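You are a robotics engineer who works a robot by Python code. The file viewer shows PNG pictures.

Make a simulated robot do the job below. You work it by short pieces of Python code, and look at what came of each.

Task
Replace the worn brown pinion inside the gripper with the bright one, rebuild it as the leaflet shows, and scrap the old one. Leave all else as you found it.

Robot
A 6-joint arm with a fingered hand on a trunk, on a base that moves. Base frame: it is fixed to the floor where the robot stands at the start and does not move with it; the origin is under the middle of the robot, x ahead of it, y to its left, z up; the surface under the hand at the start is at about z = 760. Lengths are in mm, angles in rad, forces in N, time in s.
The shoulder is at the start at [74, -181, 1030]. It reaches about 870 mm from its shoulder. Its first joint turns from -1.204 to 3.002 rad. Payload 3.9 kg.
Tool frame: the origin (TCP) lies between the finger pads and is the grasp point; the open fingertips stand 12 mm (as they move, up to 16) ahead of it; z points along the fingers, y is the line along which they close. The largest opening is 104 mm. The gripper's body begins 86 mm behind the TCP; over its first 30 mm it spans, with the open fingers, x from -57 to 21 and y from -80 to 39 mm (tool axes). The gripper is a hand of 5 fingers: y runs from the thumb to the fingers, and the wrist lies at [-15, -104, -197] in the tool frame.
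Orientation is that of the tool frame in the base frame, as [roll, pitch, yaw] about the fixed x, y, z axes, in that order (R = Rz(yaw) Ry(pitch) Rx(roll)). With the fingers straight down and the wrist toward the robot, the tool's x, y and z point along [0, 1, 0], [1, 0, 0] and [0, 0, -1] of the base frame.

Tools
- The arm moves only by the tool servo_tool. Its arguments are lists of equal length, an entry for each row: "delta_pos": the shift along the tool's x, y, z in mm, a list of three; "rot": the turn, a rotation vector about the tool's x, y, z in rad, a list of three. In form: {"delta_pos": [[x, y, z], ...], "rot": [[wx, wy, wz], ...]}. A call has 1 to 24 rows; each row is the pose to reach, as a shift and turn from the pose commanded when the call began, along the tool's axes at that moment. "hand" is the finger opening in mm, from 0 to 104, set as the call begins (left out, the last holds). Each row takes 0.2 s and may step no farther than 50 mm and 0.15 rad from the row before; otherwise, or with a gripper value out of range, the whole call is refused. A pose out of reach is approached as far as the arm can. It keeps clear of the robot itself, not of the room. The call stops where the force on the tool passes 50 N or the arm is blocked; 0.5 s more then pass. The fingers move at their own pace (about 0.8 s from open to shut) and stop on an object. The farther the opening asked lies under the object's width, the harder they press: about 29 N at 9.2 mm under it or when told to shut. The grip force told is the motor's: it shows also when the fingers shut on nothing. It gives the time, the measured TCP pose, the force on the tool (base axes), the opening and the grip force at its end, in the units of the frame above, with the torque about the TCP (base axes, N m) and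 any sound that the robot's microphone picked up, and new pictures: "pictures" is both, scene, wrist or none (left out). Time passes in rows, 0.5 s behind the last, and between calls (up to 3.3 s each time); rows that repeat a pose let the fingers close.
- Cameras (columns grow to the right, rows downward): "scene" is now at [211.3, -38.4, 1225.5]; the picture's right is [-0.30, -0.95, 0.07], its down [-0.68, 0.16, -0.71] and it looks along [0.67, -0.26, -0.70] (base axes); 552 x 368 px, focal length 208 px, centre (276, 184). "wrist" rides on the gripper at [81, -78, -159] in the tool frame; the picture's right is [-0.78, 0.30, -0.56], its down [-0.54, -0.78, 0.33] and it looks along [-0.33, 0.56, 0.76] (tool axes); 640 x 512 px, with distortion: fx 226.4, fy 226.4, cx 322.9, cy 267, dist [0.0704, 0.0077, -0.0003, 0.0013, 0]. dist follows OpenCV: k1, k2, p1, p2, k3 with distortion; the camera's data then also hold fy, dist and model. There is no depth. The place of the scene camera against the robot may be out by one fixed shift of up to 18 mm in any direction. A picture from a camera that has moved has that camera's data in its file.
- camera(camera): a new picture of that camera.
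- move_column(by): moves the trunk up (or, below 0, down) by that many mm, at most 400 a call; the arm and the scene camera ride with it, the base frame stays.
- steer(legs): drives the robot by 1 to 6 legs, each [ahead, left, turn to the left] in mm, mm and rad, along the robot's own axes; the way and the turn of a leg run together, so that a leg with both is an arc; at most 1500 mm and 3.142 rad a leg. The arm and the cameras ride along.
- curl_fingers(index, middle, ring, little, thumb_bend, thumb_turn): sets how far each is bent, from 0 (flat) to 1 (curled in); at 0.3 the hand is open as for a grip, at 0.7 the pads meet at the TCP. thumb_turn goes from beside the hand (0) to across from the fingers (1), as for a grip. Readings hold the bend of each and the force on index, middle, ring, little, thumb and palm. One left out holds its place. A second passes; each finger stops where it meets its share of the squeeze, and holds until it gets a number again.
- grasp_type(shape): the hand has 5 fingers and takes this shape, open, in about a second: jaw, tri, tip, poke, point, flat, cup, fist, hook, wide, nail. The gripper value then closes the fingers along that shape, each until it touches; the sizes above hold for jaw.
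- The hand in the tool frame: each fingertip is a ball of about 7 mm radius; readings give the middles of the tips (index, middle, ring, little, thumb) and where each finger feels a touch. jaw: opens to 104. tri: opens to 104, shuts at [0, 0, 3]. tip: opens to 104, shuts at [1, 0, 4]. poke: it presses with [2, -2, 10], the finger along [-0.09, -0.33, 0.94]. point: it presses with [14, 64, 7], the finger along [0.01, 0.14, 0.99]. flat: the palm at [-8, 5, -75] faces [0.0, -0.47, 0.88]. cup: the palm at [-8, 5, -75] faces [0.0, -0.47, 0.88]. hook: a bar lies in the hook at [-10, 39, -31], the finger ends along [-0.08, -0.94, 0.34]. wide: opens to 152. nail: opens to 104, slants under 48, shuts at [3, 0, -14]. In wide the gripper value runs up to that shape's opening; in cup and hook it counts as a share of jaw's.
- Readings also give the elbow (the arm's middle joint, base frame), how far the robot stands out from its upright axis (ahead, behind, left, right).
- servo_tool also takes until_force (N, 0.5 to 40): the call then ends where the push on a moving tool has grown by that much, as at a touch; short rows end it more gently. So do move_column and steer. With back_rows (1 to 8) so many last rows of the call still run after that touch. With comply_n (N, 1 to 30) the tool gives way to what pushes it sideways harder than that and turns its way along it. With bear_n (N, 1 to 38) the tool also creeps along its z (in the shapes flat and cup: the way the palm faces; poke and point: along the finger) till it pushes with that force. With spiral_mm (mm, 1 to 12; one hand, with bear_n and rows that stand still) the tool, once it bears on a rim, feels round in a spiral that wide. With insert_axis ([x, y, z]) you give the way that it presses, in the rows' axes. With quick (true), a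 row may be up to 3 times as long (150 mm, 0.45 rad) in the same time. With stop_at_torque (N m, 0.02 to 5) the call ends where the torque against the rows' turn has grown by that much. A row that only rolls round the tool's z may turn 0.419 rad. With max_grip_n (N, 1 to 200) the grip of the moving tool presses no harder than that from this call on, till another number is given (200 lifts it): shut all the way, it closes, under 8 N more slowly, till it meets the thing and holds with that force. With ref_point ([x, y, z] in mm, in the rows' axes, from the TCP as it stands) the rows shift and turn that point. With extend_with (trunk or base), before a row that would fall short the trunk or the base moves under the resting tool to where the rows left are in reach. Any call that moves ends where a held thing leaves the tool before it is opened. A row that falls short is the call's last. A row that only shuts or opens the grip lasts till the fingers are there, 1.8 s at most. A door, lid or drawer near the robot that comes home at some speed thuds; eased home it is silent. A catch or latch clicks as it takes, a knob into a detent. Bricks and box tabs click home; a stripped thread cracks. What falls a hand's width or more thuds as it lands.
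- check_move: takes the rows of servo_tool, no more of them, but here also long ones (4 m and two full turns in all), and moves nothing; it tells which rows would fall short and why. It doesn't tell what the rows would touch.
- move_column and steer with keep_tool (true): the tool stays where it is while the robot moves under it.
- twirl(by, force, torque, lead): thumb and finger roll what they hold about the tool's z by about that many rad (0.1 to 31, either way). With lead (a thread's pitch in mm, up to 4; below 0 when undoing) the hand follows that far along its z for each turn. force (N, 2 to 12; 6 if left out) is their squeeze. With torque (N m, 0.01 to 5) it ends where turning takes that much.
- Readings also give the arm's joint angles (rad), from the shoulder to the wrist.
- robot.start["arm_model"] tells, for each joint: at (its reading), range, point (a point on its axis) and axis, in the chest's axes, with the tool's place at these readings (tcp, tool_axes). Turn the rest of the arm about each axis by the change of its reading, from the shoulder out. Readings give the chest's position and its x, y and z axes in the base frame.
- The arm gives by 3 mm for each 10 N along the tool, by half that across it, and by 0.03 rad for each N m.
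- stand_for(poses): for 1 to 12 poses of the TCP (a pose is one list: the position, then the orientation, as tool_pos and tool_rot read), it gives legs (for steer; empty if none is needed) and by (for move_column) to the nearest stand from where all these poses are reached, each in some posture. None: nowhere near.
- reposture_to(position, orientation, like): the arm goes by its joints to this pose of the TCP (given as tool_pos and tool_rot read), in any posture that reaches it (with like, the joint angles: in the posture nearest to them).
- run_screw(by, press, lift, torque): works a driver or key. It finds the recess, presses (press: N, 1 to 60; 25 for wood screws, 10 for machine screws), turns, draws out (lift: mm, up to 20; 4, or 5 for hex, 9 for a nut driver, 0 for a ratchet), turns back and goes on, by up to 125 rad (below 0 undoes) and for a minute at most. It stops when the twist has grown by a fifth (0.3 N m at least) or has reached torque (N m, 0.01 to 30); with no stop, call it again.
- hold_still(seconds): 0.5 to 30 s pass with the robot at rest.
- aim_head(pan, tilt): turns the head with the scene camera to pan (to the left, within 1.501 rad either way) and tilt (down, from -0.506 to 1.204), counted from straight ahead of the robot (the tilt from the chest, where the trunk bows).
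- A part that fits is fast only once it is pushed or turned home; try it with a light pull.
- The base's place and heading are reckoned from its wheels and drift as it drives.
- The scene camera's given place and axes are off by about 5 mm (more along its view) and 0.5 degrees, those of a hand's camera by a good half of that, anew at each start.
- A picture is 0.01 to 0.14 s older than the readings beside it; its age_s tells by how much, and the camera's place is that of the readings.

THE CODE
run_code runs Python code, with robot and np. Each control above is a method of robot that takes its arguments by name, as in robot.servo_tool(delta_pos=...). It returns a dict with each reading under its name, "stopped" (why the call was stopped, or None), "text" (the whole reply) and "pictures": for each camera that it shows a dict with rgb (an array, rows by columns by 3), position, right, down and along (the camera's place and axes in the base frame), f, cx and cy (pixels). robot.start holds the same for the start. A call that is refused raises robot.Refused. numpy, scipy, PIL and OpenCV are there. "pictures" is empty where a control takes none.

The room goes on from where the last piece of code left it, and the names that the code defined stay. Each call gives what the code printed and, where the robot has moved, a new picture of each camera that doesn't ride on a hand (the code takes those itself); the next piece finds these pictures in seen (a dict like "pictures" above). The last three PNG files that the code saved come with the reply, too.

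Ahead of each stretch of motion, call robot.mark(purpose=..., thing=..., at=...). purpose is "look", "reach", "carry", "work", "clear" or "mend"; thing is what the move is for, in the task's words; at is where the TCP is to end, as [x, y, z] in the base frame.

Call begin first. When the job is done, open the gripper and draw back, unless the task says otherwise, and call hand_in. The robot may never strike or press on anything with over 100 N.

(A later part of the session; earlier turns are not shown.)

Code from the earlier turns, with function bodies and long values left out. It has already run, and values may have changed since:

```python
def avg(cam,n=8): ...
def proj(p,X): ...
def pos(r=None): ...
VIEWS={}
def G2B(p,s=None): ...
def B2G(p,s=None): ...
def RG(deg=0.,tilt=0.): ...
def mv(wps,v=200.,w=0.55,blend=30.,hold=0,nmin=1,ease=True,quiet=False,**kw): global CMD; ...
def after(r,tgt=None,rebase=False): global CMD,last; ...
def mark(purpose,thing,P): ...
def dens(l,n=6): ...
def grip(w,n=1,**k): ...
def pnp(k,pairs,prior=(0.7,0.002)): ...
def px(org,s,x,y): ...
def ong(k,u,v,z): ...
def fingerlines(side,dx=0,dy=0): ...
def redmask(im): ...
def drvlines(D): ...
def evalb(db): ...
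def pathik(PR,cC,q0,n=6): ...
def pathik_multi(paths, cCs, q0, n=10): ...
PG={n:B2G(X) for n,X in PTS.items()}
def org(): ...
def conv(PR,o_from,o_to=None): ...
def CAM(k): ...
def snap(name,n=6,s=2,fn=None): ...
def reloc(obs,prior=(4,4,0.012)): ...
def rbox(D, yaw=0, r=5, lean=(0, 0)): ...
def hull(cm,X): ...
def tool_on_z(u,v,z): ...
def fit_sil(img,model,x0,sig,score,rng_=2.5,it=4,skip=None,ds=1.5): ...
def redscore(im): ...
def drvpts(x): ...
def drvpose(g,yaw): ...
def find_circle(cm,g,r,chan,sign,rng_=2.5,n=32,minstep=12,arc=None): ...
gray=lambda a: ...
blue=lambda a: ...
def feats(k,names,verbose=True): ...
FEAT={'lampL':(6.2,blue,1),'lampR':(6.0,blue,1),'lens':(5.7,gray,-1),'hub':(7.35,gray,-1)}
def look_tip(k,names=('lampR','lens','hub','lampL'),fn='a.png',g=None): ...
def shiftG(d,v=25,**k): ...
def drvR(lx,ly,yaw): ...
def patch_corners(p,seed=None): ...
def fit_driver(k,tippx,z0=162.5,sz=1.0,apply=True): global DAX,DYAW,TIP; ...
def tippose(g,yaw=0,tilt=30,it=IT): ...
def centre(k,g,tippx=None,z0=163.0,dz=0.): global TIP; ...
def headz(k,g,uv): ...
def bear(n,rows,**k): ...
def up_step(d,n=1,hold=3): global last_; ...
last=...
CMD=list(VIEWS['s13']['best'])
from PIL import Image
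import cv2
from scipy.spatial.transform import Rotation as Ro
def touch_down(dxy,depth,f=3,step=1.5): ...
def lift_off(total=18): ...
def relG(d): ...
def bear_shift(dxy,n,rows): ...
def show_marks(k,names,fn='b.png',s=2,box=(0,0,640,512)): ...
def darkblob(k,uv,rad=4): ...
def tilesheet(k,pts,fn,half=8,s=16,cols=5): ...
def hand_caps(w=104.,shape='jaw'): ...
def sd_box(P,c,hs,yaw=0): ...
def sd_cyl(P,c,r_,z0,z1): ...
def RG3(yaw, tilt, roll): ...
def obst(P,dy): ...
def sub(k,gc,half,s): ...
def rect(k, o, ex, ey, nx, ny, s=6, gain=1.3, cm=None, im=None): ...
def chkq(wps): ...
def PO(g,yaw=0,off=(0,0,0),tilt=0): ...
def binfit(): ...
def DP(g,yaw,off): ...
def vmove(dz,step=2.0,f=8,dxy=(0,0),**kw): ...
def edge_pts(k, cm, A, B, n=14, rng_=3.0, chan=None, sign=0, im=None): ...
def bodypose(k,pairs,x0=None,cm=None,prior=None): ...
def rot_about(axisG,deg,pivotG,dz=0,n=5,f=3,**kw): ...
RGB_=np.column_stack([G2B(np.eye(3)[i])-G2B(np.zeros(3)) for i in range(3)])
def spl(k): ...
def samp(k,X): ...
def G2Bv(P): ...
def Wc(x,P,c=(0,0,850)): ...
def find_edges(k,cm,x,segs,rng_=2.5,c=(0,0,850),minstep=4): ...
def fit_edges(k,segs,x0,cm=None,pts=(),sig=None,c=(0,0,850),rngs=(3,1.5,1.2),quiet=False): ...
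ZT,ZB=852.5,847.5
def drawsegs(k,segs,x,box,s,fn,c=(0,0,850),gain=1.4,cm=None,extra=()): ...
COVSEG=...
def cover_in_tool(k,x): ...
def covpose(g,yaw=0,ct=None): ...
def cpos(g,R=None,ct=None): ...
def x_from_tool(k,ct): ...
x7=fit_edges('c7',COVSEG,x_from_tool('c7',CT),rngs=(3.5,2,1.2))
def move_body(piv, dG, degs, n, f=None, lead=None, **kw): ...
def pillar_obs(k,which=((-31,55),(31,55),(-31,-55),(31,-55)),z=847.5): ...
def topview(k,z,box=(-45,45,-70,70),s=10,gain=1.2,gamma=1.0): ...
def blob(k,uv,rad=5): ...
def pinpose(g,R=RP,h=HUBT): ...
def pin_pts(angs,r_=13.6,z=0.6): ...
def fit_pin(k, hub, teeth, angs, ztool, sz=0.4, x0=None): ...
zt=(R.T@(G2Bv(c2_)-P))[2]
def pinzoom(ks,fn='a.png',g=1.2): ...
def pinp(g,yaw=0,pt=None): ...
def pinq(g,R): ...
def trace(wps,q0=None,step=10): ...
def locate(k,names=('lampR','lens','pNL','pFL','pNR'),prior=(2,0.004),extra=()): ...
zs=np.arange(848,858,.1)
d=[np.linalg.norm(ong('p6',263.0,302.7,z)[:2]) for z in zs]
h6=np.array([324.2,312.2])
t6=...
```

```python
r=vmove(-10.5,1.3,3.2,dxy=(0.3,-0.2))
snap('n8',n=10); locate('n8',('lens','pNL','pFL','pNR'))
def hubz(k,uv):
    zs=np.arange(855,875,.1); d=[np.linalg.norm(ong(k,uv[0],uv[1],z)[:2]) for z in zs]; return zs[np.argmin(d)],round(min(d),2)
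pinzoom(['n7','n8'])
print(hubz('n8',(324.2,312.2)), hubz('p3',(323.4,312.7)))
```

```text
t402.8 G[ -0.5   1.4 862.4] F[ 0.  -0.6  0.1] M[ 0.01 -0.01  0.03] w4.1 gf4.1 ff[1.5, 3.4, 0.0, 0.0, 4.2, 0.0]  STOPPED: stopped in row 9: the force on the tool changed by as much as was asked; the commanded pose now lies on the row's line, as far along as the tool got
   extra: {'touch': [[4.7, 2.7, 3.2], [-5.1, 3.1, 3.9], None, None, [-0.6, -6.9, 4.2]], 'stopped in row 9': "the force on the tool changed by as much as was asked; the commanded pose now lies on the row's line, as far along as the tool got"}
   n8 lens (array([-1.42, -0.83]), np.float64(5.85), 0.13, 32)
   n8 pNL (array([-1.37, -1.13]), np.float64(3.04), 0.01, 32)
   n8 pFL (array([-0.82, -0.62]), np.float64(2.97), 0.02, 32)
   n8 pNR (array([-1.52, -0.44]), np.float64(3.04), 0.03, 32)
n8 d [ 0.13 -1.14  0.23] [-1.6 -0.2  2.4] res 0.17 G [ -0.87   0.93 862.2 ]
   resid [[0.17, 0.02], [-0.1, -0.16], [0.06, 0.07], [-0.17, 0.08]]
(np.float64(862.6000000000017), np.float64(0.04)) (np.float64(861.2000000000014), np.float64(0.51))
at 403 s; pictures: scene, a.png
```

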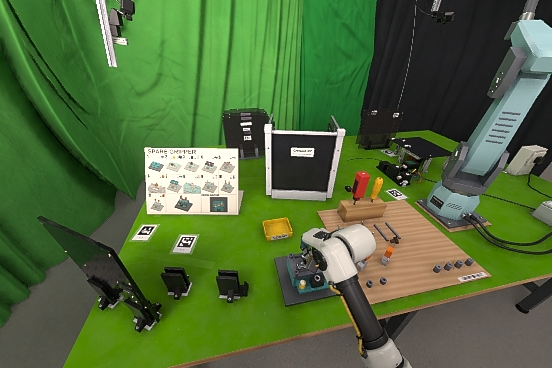

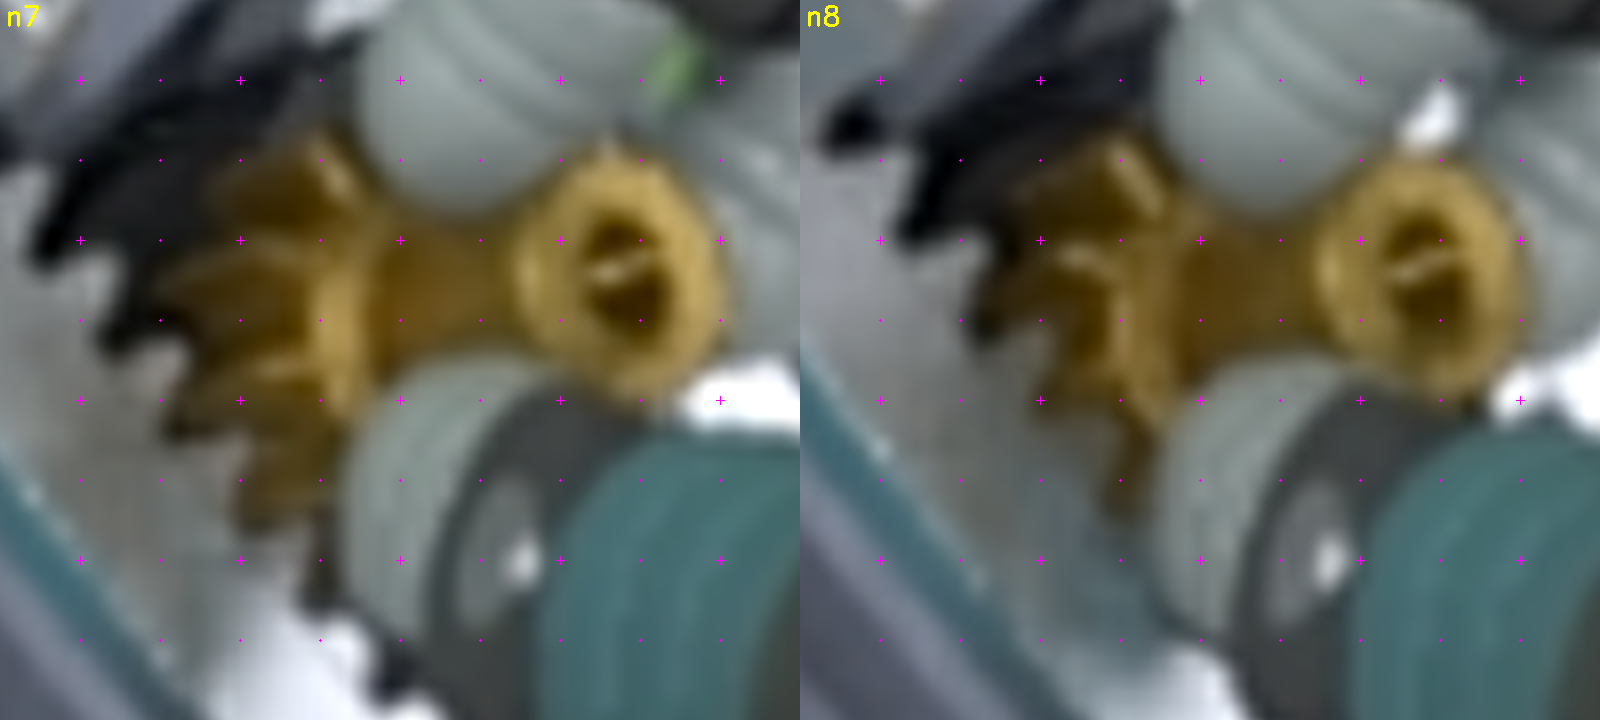

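```python
mark('clear','bright pinion',pos()+[0,0,32])
Rm=CMD[1].copy(); up=Rm.T@np.array([0,0,1.])
st=[0.3,1,2,6,14,24,31]
r=robot.servo_tool(delta_pos=[list(up*s) for s in st],rot=[[0,0,0]]*len(st),hand=34)
tgt=(CMD[0]+np.array([0,0,st[-1]]),Rm); after(r,tgt); CMD[0]=tgt[0]
snap('n9',n=12); locate('n9'); locate('p1')
PG['hubtop']=np.array([0,0,862.2])
for k in ('n9','p1'):
    cm=CAM(k)
    o=find_circle(cm,PG['hubtop'],3.3,FEAT['lens'][1],-1)
    uv=np.ravel(proj(cm,G2B(PG['hubtop']))); h=blob(k,uv,4)
    print(k,o,uv,h,hubz(k,uv+o[0]) if o else None,hubz(k,h))
Image.fromarray(np.vstack([topview('n9',847.5,box=(-30,40,-60,60),gain=1.1,gamma=0.7),topview('p1',847.5,box=(-30,40,-60,60),gain=1.1,gamma=0.7)])).save('b.png')
```

```text
t405.4 G[ -0.2  -0.1 891.4] err [ 0.3 -1.5 -2. ] [-1.  1.  1.] F[-0.9 -0.1 -0.1] M[-0.01 -0.03 -0.01] w34.9 gf0.1 ff[0.1, 0.0, 0.1, 0.0, 0.0, 0.0]
   n9 lampR (array([-0.05, -0.16]), np.float64(5.99), 0.11, 24)
   n9 lens (array([-0.3 , -0.36]), np.float64(5.73), 0.1, 32)
   n9 pNL (array([-0.31, -0.45]), np.float64(3.01), 0.1, 32)
   n9 pFL (array([-0.08, -0.05]), np.float64(2.92), 0.01, 32)
   n9 pNR (array([-0.66, -0.2 ]), np.float64(3.07), 0.03, 32)
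n9 d [-0.11 -0.24  0.16] [-0.5 -0.8  1.1] res 0.34 G [ -0.44   0.64 892.13]
   resid [[0.31, 0.1], [0.01, -0.03], [-0.09, -0.16], [0.09, 0.11], [-0.34, -0.0]]
   p1 lampR (array([-0.36, -0.72]), np.float64(6.08), 0.13, 32)
   p1 lens (array([-0.36, -1.23]), np.float64(5.78), 0.06, 32)
   p1 pNL (array([-0.38, -1.32]), np.float64(2.99), 0.06, 32)
   p1 pFL (array([-0.18, -0.85]), np.float64(2.97), 0.06, 32)
   p1 pNR (array([-0.79, -0.7 ]), np.float64(2.98), 0.1, 32)
p1 d [-0.5  -0.76 -0.26] [-1.1 -0.9  2.5] res 0.34 G [ -3.14  -0.74 893.04]
   resid [[0.19, 0.18], [0.15, -0.13], [-0.04, -0.15], [0.0, 0.02], [-0.34, 0.08]]
n9 (array([302.81185241, 319.35553542]), np.float64(3.3429562400552144), 0.1544625680605006, 32) [303.22368662 319.09429056] [302.73997379 319.47601573] (np.float64(874.9000000000045), np.float64(527.73)) (np.float64(861.4000000000015), np.float64(0.18))
p1 (array([305.41297887, 314.71811176]), np.float64(3.3228985093229597), 0.0125191737410539, 32) [306.05093494 314.77246318] [305.04427914 314.84862439] (np.float64(874.9000000000045), np.float64(466.58)) (np.float64(860.4000000000012), np.float64(0.25))
at 405 s; pictures: scene, b.png
```

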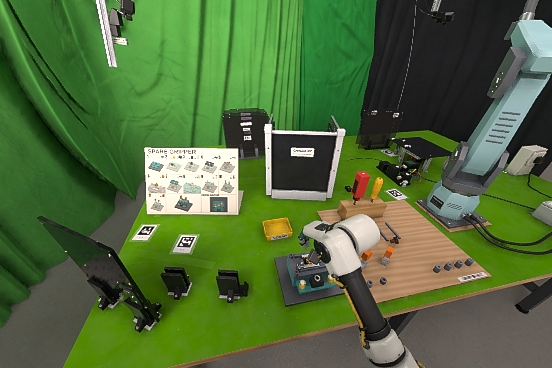

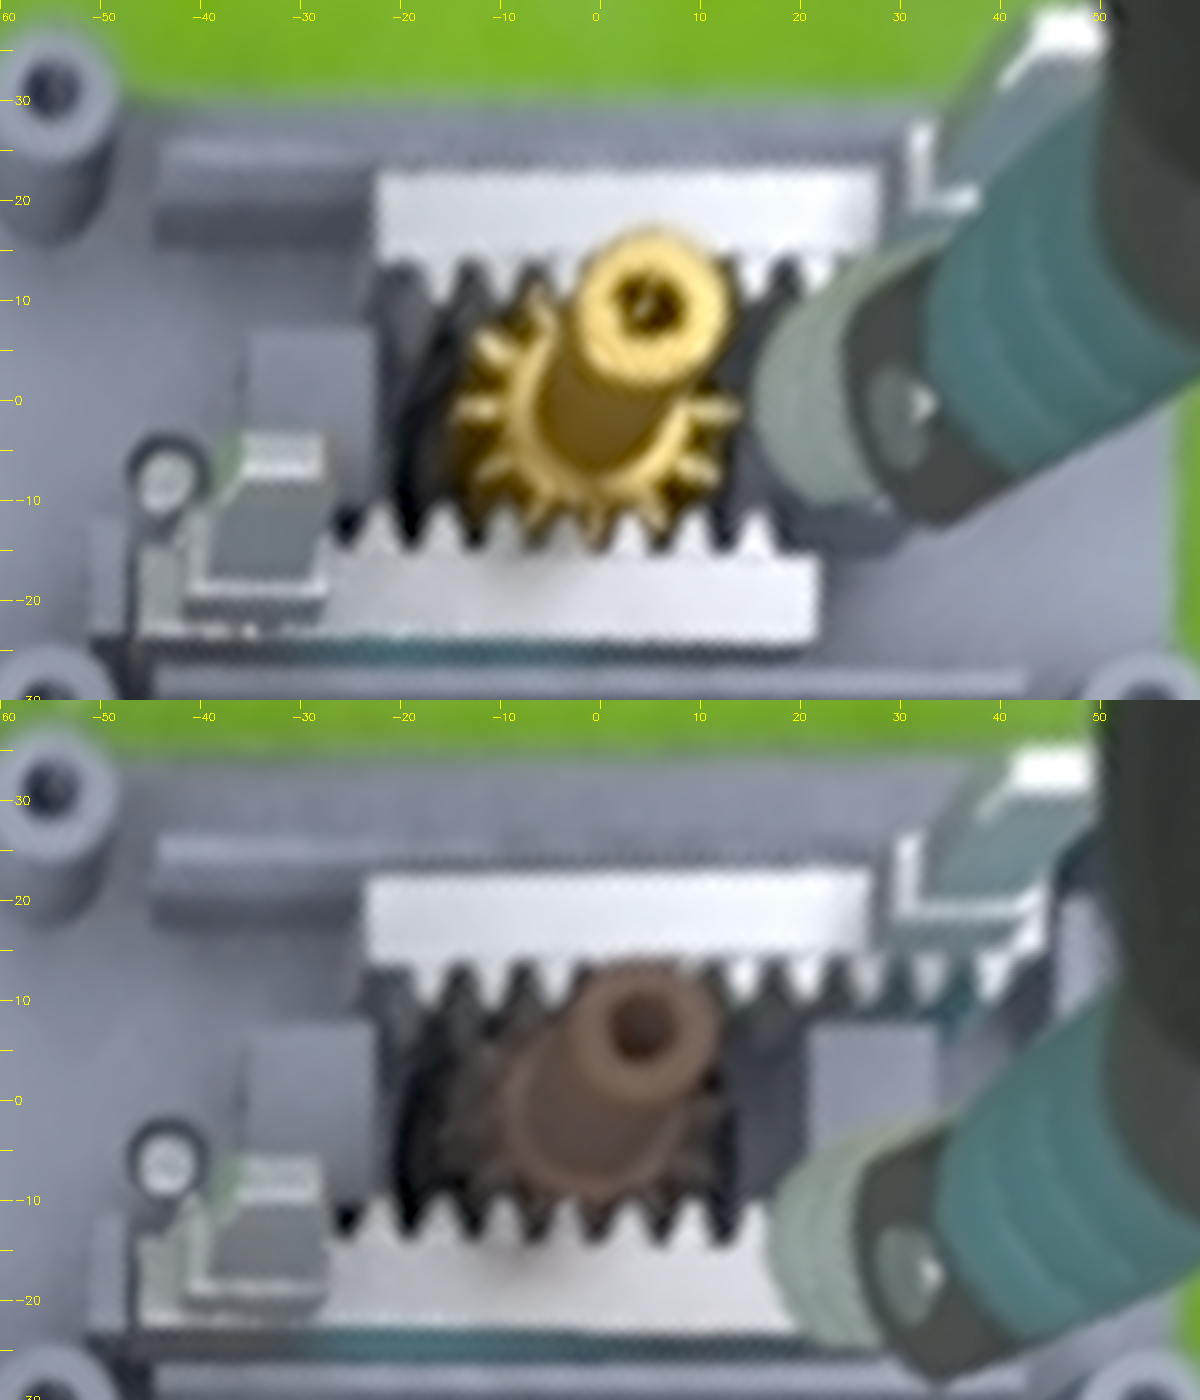

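```python
CG=np.array([127.3,-242.3+18,781.2])
wp=[(G2B(np.array([30,-60,900.])),RG(15,-3)),(G2B(CG+[-10,15,85]),RG(2)),(G2B(CG+[0,0,42]),RG(0))]
ok,t=chkq(wp+[(G2B(CG-[0,0,2]),RG(0))]); print(ok,t)
if ok:
    mark('reach','cover',G2B(CG))
    mv(wp,v=220,blend=25,hand=95,max_grip_n=18)
    snap('k1',n=10)
    SEGA=[((40,63,ZT),(40,59,ZT),3),((40,46,ZT),(40,40,ZT),3),((40,8,ZT),(40,-30,ZT),8),((36,65,ZB),(-36,65,ZB),14),((-40,62,ZB),(-40,52,ZB),4),((-40,32,ZB),(-40,10,ZB),6),((-40,-48,ZB),(-40,-62,ZB),5),((-38,-65,ZT),(-30,-65,ZT),4)]
    xk=fit_edges('k1',SEGA,np.array([127.3,-242.3,-73,0,0,0.]),sig=[20,20,0.4,.002,.002,.1],rngs=(4,2,1.2))
    drawsegs('k1',SEGA,xk,np.array([215,235,385,415]),6,'a.png',gain=1.2)
    print(B2G(VIEWS['k1']['tool'][0]),B2G(CMD[0]))
```

```text
True 
t407.5 G[ 126.6 -225.7  822.7] err [-0.7 -1.4 -0.5] [-5. -1. -5.] F[ 0.7 -0.6  0.4] M[ 0.    0.   -0.04] w92.9 gf0.1 ff[0.1, 0.1, 0.0, 0.0, 0.0, 0.0]
k1 t [ 124.85 -243.63  -74.16] deg [-0.09  0.05  0.36] n 46 rms 0.23
[ 126.60470939 -225.692143    822.7       ] [ 127.3 -224.3  823.2]
at 408 s; pictures: scene, a.png
```

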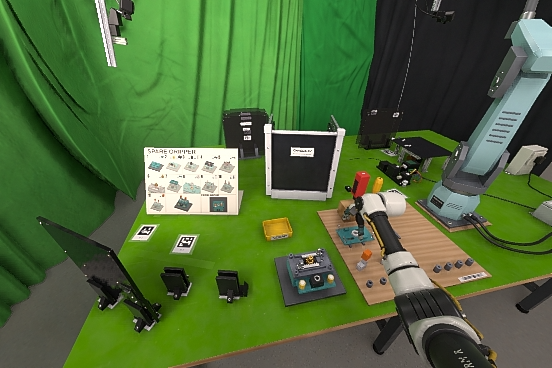

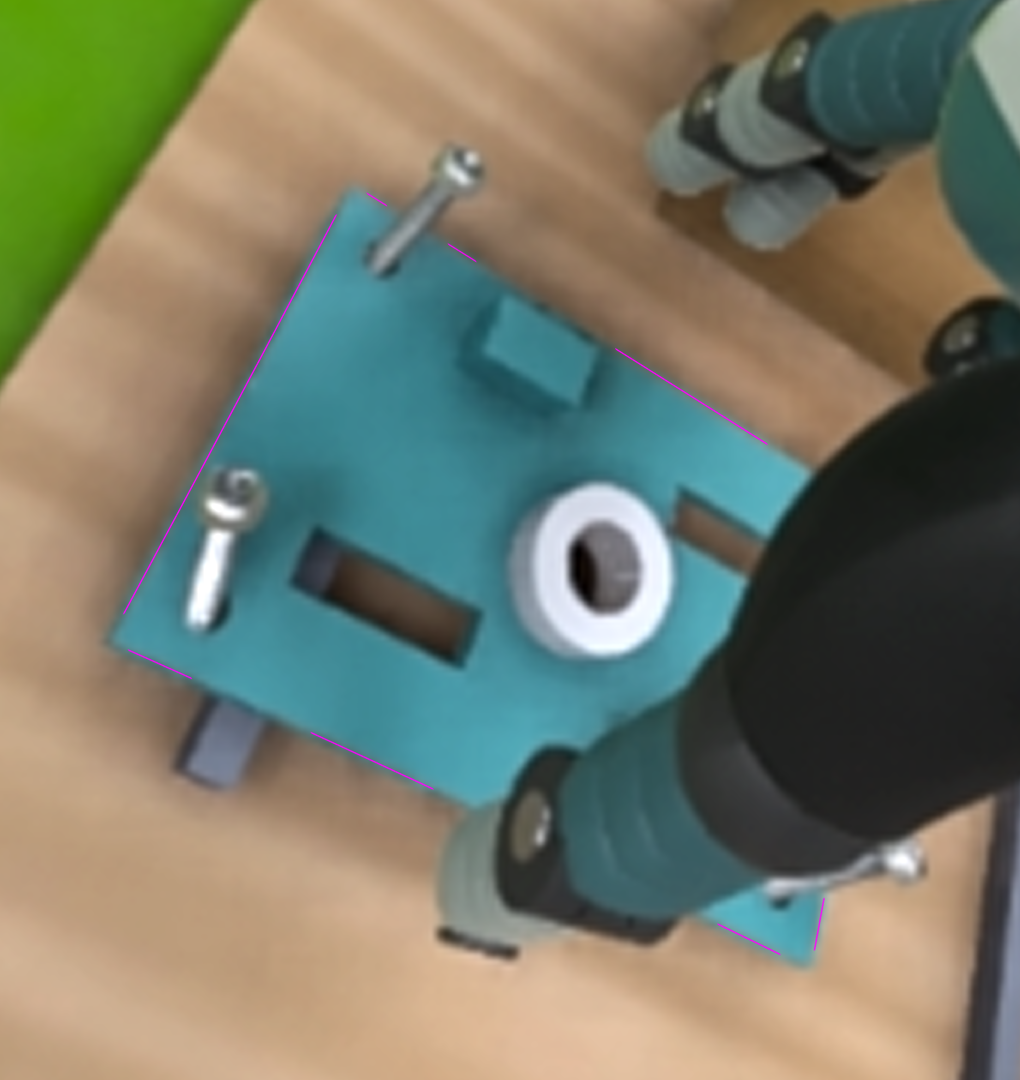

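```python
Rt=Ro.from_rotvec(RGB_@np.array([0,0,np.radians(0.5)])).as_matrix()@CMD[1]
mv([(relG([-1.5,0,-25]),Rt),(relG([-1.5,0,-42.1]),Rt)],v=80,blend=4)
snap('k2',n=10)
SEGB=[((40,63,ZT),(40,59,ZT),3),((40,0,ZT),(40,-15,ZT),5),((36,65,ZB),(-36,65,ZB),14),((-40,62,ZB),(-40,52,ZB),4),((-40,32,ZB),(-40,26,ZB),3),((-40,-48,ZB),(-40,-62,ZB),5),((-38,-65,ZT),(-30,-65,ZT),4)]
xk2=fit_edges('k2',SEGB,xk,sig=[20,20,3,.003,.003,.1],rngs=(4,2,1.2))
print(np.round(cover_in_tool('k2',xk2)[0],2), last['fingertips'])
drawsegs('k2',SEGB,xk2,np.array([235,225,415,415]),6,'a.png',gain=1.2)
```

```text
t409.0 G[ 125.9 -225.4  779.2] err [ 0.1 -1.1 -1.9] [-3.  3. -5.] F[-1.3  0.3 -0.1] M[ 0.01  0.02 -0.01] w92.9 gf0.1 ff[0.0, 0.1, 0.0, 0.0, 0.0, 0.0]
k2 t [ 126.3  -243.67  -74.66] deg [-0.18  0.11  0.35] n 37 rms 0.19
[-18.24   0.3    3.91] [[9.3, 53.9, 3.4], [-8.7, 55.3, 4.2], [-25.1, -7.5, -57.0], [-35.7, -7.7, -63.4], [-0.2, -54.8, 3.8]]
at 409 s; pictures: scene, a.png
```

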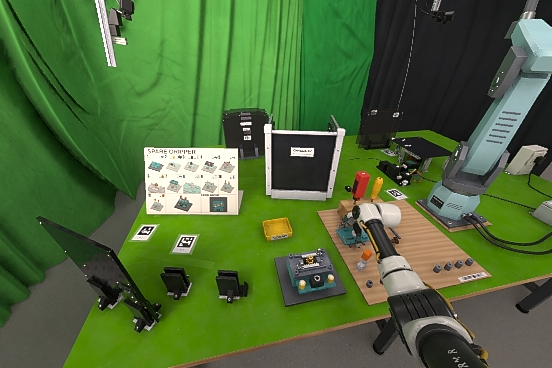

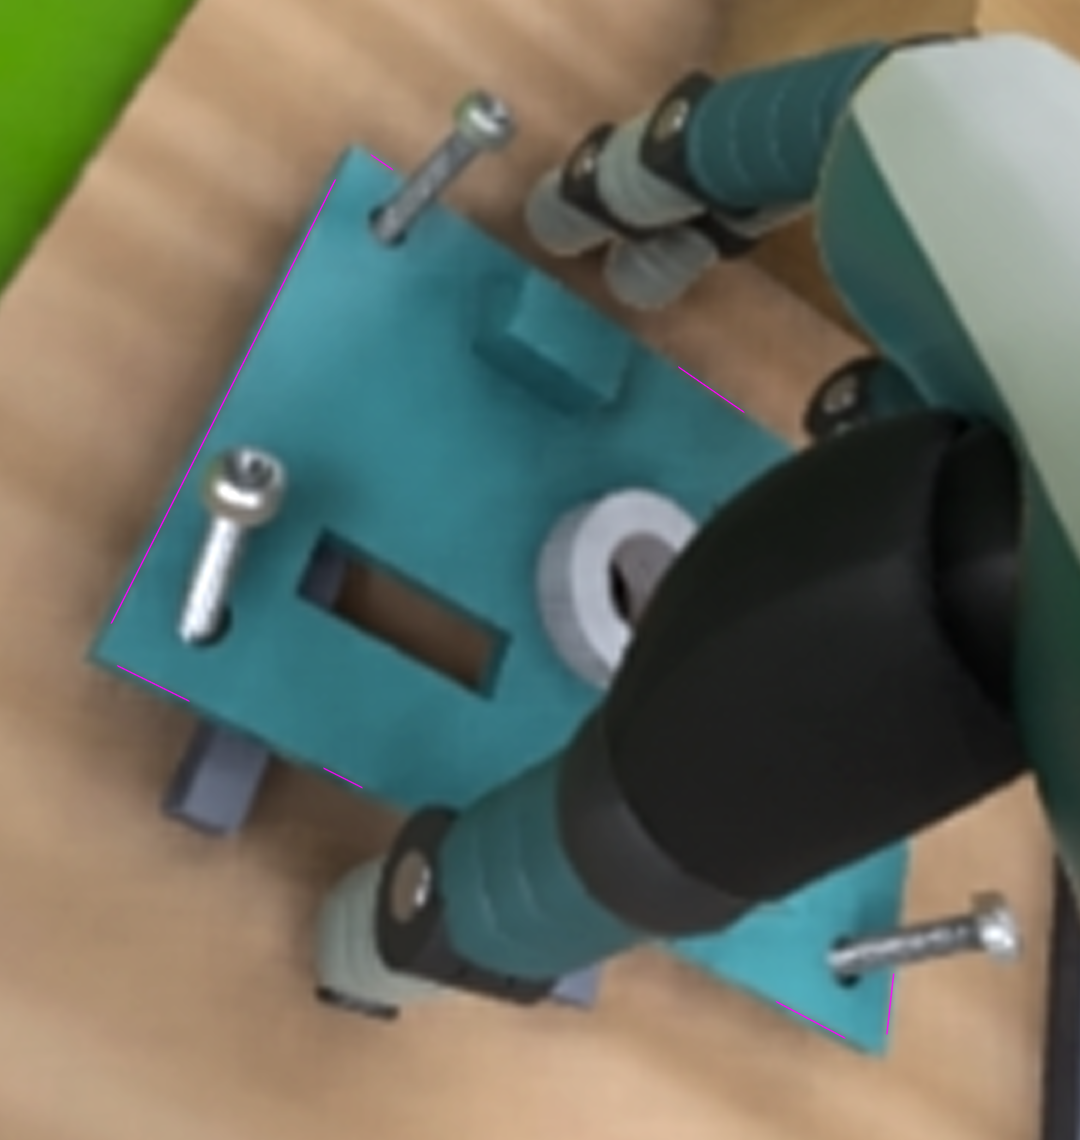

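```python
r=grip(0,4,max_grip_n=18); print(r['touch'],r['fingertips'])
ff=r['finger forces'] if 'finger forces' in r else None
mark('carry','cover',G2B(np.array([0,18,854.])))
if 76<r['grip_width']<84:
    r=move_body((126.3,-225.5,777),(0,0,40),(-3.3,0,0),14,lead=3)
    snap('k3',n=10)
    CT=cover_in_tool('k2',xk2)
    x0=x_from_tool('k3',CT); x0[3]+=np.radians(3.3); x0[2]-=1
    SEGC=[((40,62,ZT),(40,40,ZT),7),((40,0,ZT),(40,-15,ZT),5),((24,65,ZB),(-30,65,ZB),12),((-40,60,ZB),(-40,34,ZB),8),((-40,-48,ZB),(-40,-62,ZB),5),((-38,-65,ZT),(-20,-65,ZT),5)]
    xk3=fit_edges('k3',SEGC,x0,rngs=(3.5,2,1.2))
    drawsegs('k3',SEGC,xk3,np.array([235,225,415,415]),6,'a.png',gain=1.2)
    sc=avg('scene'); Image.fromarray(cv2.resize(np.clip(sc['rgb'],0,255).astype(np.uint8)[200:260,320:400],None,fx=11,fy=11,interpolation=cv2.INTER_CUBIC)).save('c.png')
```

```text
t411.0 G[ 126.7 -224.8  780.8] err [ 0.9 -0.5 -0.3] [-3.  3. -5.] F[ 0.5 -0.1 -0.6] M[-0.01  0.02  0.04] w75.4 gf18.3 ff[8.7, 8.1, 0.0, 0.0, 16.7, 0.1]
   extra: {'mean force': [-0.09, 0.03, 0.07], 'touch': [[9.3, 39.5, 4.2], [-9.2, 39.0, 4.4], None, None, [1.3, -41.6, 2.8]]}
   tips [9.9, 42.5, 4.0] [-9.0, 43.1, 4.0] [-0.1, -45.8, 2.6]
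[[9.3, 39.5, 4.2], [-9.2, 39.0, 4.4], None, None, [1.3, -41.6, 2.8]] [[9.9, 42.5, 4.0], [-9.0, 43.1, 4.0], [-24.0, -6.9, -61.4], [-36.3, -8.1, -66.9], [-0.1, -45.8, 2.6]]
at 411 s; pictures: scene
```

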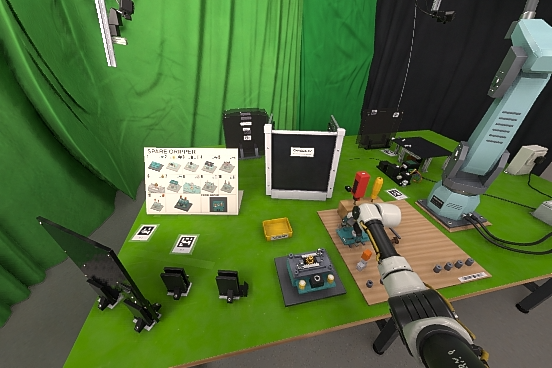

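```python
r=move_body((126.3,-225.5,777),(0,0,40),(-2.5,0,0),14,lead=3)
snap('k3',n=10)
CT=cover_in_tool('k2',xk2); CT=(CT[0]+np.array([0,-1.3,0]),CT[1])
x0=x_from_tool('k3',CT); x0[3]+=np.radians(2.5); x0[2]-=0.8
SEGC=[((40,62,ZT),(40,40,ZT),7),((40,0,ZT),(40,-15,ZT),5),((24,65,ZB),(-30,65,ZB),12),((-40,60,ZB),(-40,34,ZB),8),((-40,-48,ZB),(-40,-62,ZB),5),((-38,-65,ZT),(-20,-65,ZT),5)]
xk3=fit_edges('k3',SEGC,x0,rngs=(3.5,2,1.2))
drawsegs('k3',SEGC,xk3,np.array([235,225,415,415]),6,'a.png',gain=1.2)
sc=avg('scene'); Image.fromarray(cv2.resize(np.clip(sc['rgb'],0,255).astype(np.uint8)[200:260,320:400],None,fx=11,fy=11,interpolation=cv2.INTER_CUBIC)).save('c.png')
```

```text
t414.3 G[ 124.8 -225.2  819.9] err [-1.  -1.1 -1.1] [-1.  2. -5.] F[ 0.3  0.7 -1.6] M[ 0.04 -0.   -0.02] w75.3 gf18.2 ff[8.4, 8.1, 0.1, 0.1, 17.0, 0.0]
   extra: {'touch': [[8.0, 40.0, 3.2], [-9.2, 39.5, 4.7], None, None, [0.4, -40.7, 2.4]]}
k3 t [ 123.33 -242.31  -30.96] deg [ 2.51  1.48 -0.97] n 40 rms 0.42
at 414 s; pictures: scene, a.png, c.png
```

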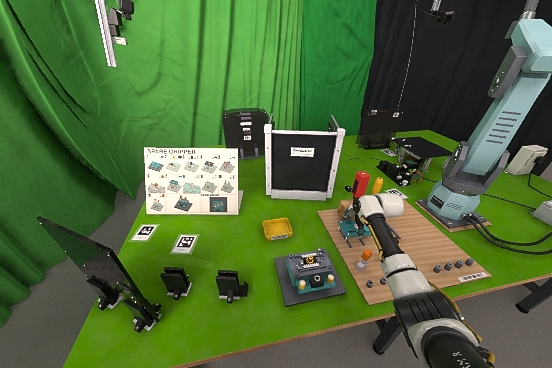

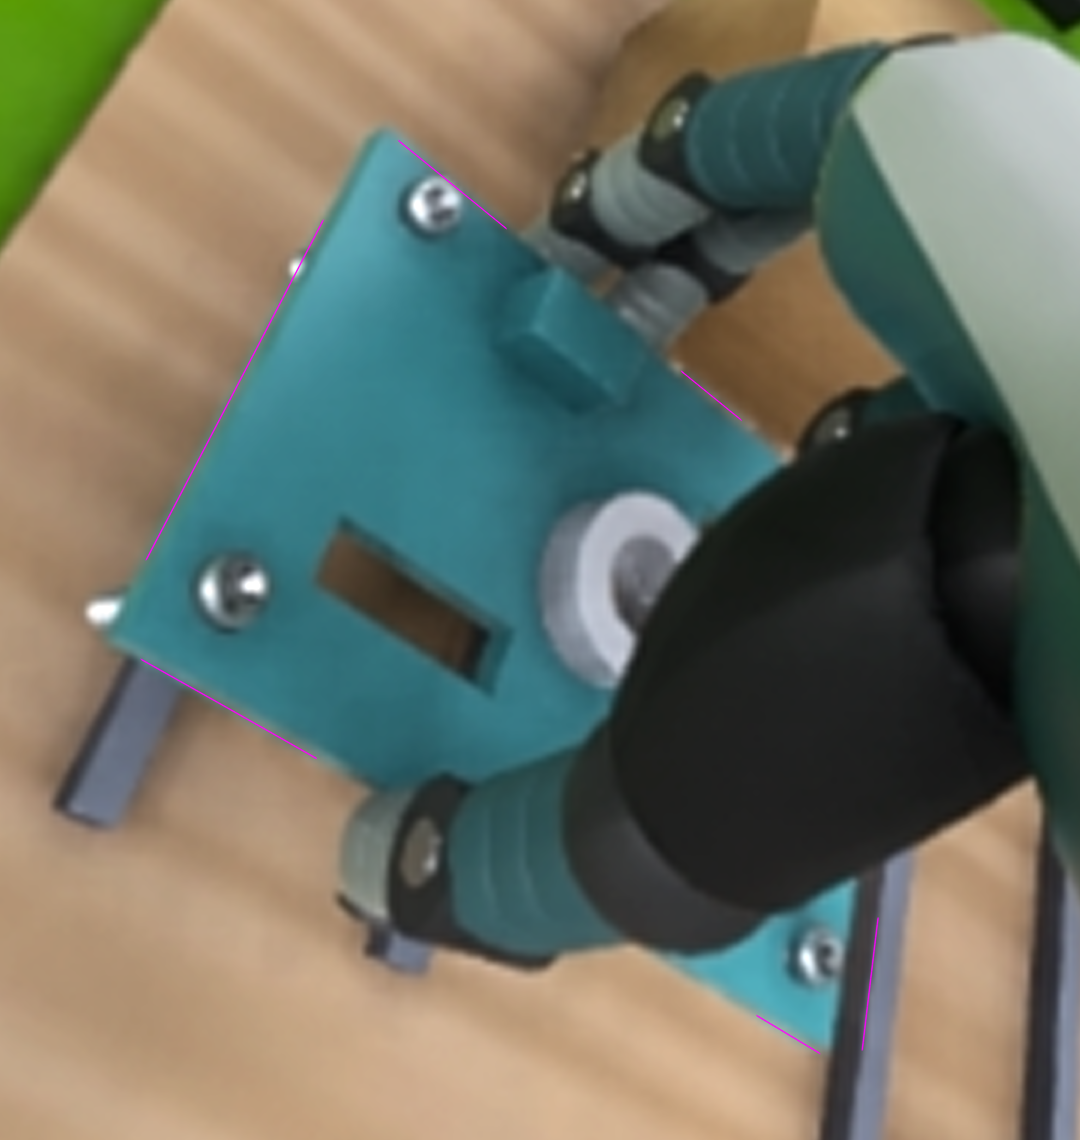

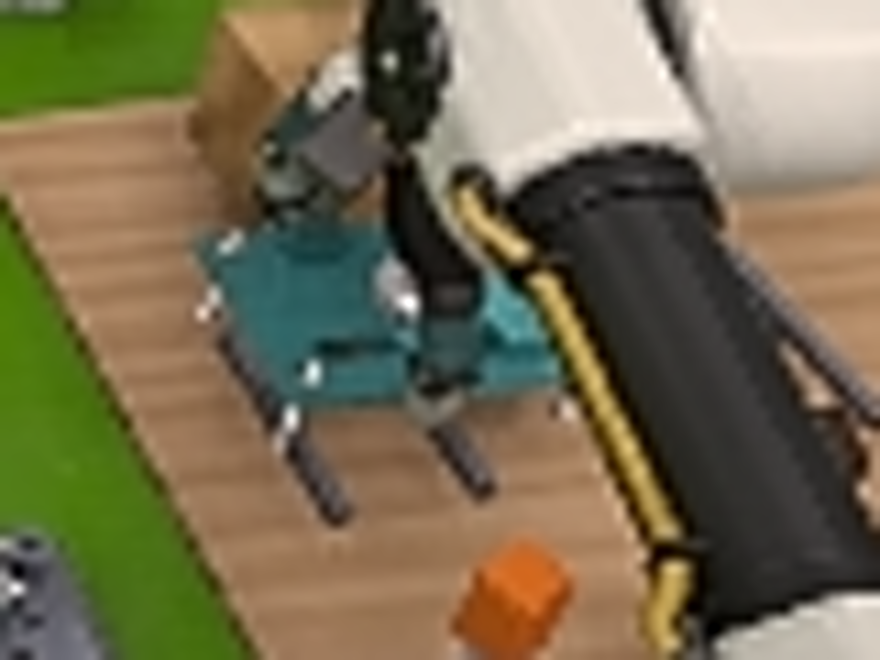

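```python
def find_edges(k,cm,x,segs,rng_=2.5,c=(0,0,850),minstep=6):
    obs=[]
    for sg in segs:
        A,B,n=sg[:3]; inside=np.array(sg[3] if len(sg)>3 else (0,0,850),float)
        A=np.array(A,float);B=np.array(B,float); d=(B-A)/np.linalg.norm(B-A)
        P=A+np.linspace(0,1,n)[:,None]*(B-A)
        uv=np.array(proj(cm,Wc(x,P,c))).reshape(-1,2); uv2=np.array(proj(cm,Wc(x,P+d,c))).reshape(-1,2)
        ui=np.ravel(proj(cm,Wc(x,inside[None],c)))
        t=uv2-uv; t/=np.linalg.norm(t,axis=1)[:,None]; nn=np.stack([-t[:,1],t[:,0]],1)
        nn*=np.sign(((ui-uv)*nn).sum(1))[:,None]
        o=np.arange(-rng_,rng_+.01,0.1)
        for i in range(n):
            pr=np.mean([samp(k,uv[i]+o[:,None]*nn[i]+a*t[i]) for a in (-1,0,1)],0)
            m=np.gradient(0.5*pr[:,1]+0.5*pr[:,2]-pr[:,0]+0.3*(pr[:,2]-pr[:,1]),o); j=int(np.argmax(m))
            if 1<j<len(o)-2 and m[j]>minstep: obs.append((P[i],uv[i]+o[j]*nn[i],nn[i]))
    return obs
locate('c3',('lampR','lens'),prior=(0.7,0.003))
for k,x0_,sg in (('c3',np.zeros(6),COVSEG),('c7',x7,COVSEG),('k2',xk2,SEGB)):
    fit_edges(k,sg,x0_,rngs=(3.5,2.5,2))
x0=x_from_tool('k3',CT); x0[3]+=np.radians(6); x0[2]-=1.8
xk3=fit_edges('k3',SEGC,x0,rngs=(5,3,2,2))
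drawsegs('k3',SEGC,xk3,np.array([235,225,415,415]),6,'a.png',gain=1.2)
print(cover_in_tool('k3',xk3)[0])
```

```text
c3 lampR (array([1.33, 0.29]), np.float64(6.22), 0.14, 30)
   c3 lens (array([ 0.49, -0.09]), np.float64(5.81), 0.12, 32)
c3 d [-0.07  0.2  -0.66] [ 2.1 -1.3  0.1] res 0.42 G [  0.49  26.14 854.11]
   resid [[0.42, 0.13], [-0.31, -0.15]]
c3 t [ 1.49 -0.15 -0.31] deg [-0.27 -0.49 -0.76] n 44 rms 0.33
c7 t [ 126.83 -239.97  -37.98] deg [ 2.11  0.73 -0.76] n 44 rms 0.17
k2 t [ 125.71 -242.96  -74.  ] deg [-0.37  0.04  0.32] n 38 rms 0.13
k3 t [ 124.63 -242.71  -34.09] deg [ 4.2  -0.14 -0.68] n 42 rms 0.16
[-17.26978003  -0.20716424   4.7761913 ]
at 414 s; pictures: a.png
```

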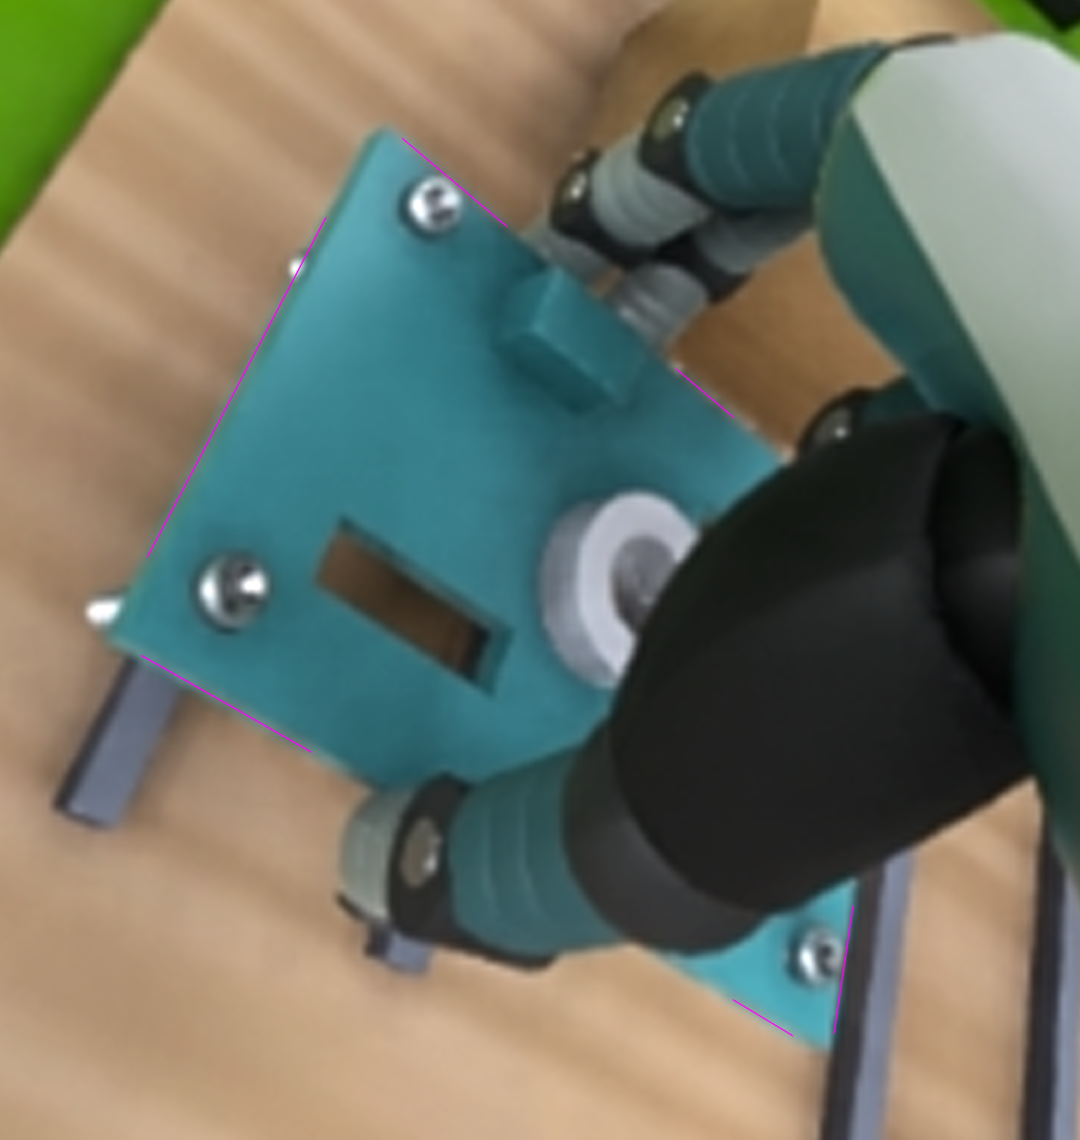

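```python
CT=cover_in_tool('k3',xk3)
Q=Ro.from_rotvec(RGB_@np.radians([-0.6,0,0])).as_matrix()
def cvp(g,ct=None):
    ct=ct or CT; R=Q@RGB_@ct[1].T
    return (G2Bv(np.array(g,float))-R@ct[0],R)
wp=[cvp((120,-235,860)),cvp((85,-150,910)),cvp((8,-12,911)),cvp((0,0,903)),cvp((0,0,888))]
ok,t=chkq(wp+[cvp((0,0,847))]); print(ok,t)
print(np.round(np.degrees(Ro.from_matrix(RGB_.T@wp[-1][1]@RG(0).T@RGB_).as_rotvec()),2))
if ok:
    mv(wp,v=140,blend=15)
    snap('k4',n=12); locate('k4',('lampR','lens','pNL','pFL'))
    SEGD=[((40,62,ZT),(40,40,ZT),7),((40,0,ZT),(40,-15,ZT),5),((36,65,ZB),(-34,65,ZB),16),((-40,60,ZB),(-40,34,ZB),8),((-40,-48,ZB),(-40,-62,ZB),5),((-38,-65,ZT),(-20,-65,ZT),5)]
    xk4=fit_edges('k4',SEGD,x_from_tool('k4',CT),rngs=(4,2.5,2,2))
    drawsegs('k4',SEGD,xk4,np.array([215,225,415,435]),5,'a.png',gain=1.3)
    print(cover_in_tool('k4',xk4)[0])
```

```text
True 
[-7.38  0.28  0.91]
t417.5 G[  1.   17.2 890.8] err [ 1.1 -0.5  0.3] [ 3. -1. -1.] F[-0.3 -0.6 -1.3] M[ 0.01  0.   -0.02] w75.4 gf18.3 ff[8.4, 7.8, 0.0, 0.0, 16.8, 0.0]
   extra: {'touch': [[8.6, 39.3, 2.4], [-8.3, 39.5, 4.1], None, None, [-0.5, -41.2, 3.3]]}
   k4 lampR (array([ 1.03, -0.17]), np.float64(6.2), 0.2, 32)
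   k4 lens (array([ 0.46, -0.51]), np.float64(5.8), 0.06, 32)
   k4 pNL (array([ 0.07, -0.65]), np.float64(3.02), 0.11, 32)
   k4 pFL (array([ 0.27, -0.59]), np.float64(3.03), 0.01, 32)
k4 d [-0.42 -0.52 -1.16] [ 2.8 -1.5 -0.9] res 0.3 G [  0.3   16.8  890.09]
   resid [[0.3, 0.08], [-0.1, -0.15], [-0.18, -0.05], [0.03, 0.12]]
k4 t [ 0.3  -1.43 35.52] deg [ 6.24 -0.45  0.83] n 46 rms 0.29
[-17.5344863   -0.23491829   6.76989871]
at 418 s; pictures: scene, a.png
```

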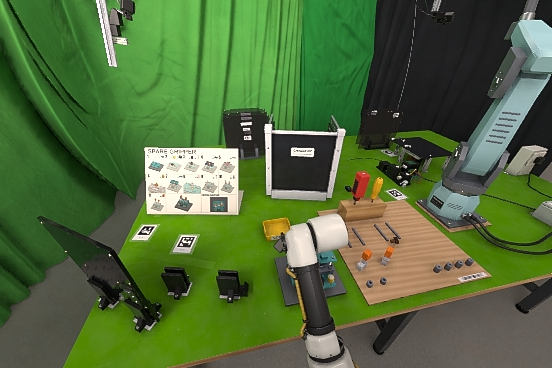

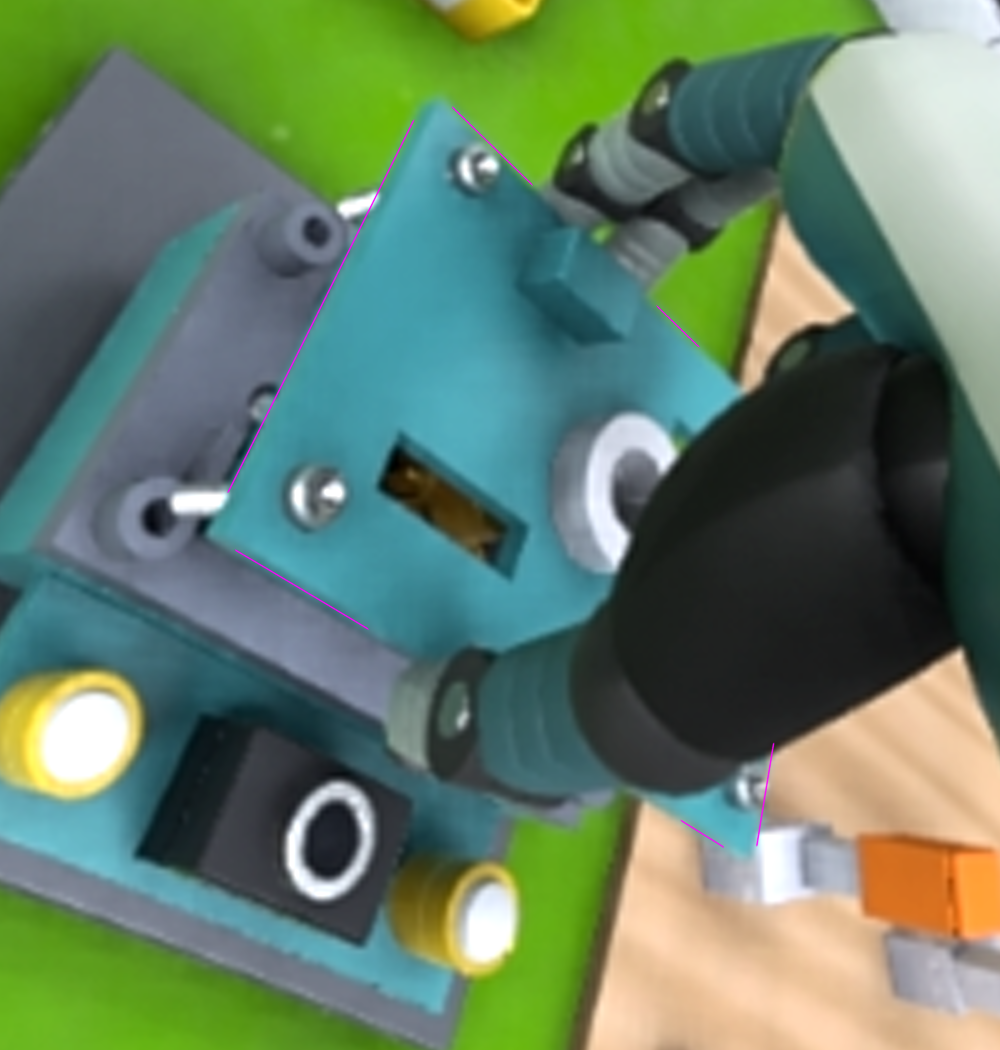

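```python
snap('k5',n=8); locate('k5',('lampR','lens','pFL'),extra=[])
VIEWS['k5']['best']=VIEWS['k4']['best']
xk5=fit_edges('k5',SEGD,xk4,rngs=(4,2.5,2,2))
drawsegs('k5',SEGD,xk5,np.array([215,225,415,435]),5,'a.png',gain=1.3)
def tip_on(k,x,p,uv,L=30.0):
    # screw tip: intersect the ray with the plane L below the plate's underside
    cm=CAM(k); zs=np.arange(835,870,.1); best=None
    n=Ro.from_rotvec(x[3:]).apply([0,0,1.]); c=np.array([0,0,850.])+x[:3]
    P=np.array([ong(k,uv[0],uv[1],z) for z in zs]); d=(P-c)@n+2.5+L
    return P[np.argmin(abs(d))]
print(tip_on('k5',xk5,None,(250.3,325.3)),tip_on('k5',xk5,None,(283.5,267.2)))
print(Wc(xk5,np.array([[-31,55,817.5],[31,55,817.5],[-31,-55,817.5],[31,-55,817.5]]))@RGB_-G2B(np.zeros(3))@RGB_)
```

```text
k5 lampR (array([ 1.06, -0.25]), np.float64(6.2), 0.12, 32)
   k5 lens (array([ 0.45, -0.5 ]), np.float64(5.8), 0.06, 32)
   k5 pFL (array([ 0.27, -0.58]), np.float64(3.02), 0.02, 32)
k5 d [-0.44 -0.3  -1.  ] [ 2.1 -1.3 -1. ] res 0.29 G [  0.24  17.01 890.24]
   resid [[0.29, 0.07], [-0.2, -0.11], [-0.06, 0.04]]
k5 t [ 0.27 -1.37 35.53] deg [ 6.31 -0.39  0.82] n 45 rms 0.22
[-30.68423399  57.93960354 859.2       ] [ 31.1600603   56.31917689 859.4       ]
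[[-31.33905127  56.42636738 859.03029331]
 [ 30.65308787  57.29161002 859.50573052]
 [-29.72058942 -52.89693171 846.95565633]
 [ 32.27154971 -52.03168907 847.43109355]]
at 418 s; pictures: a.png
```

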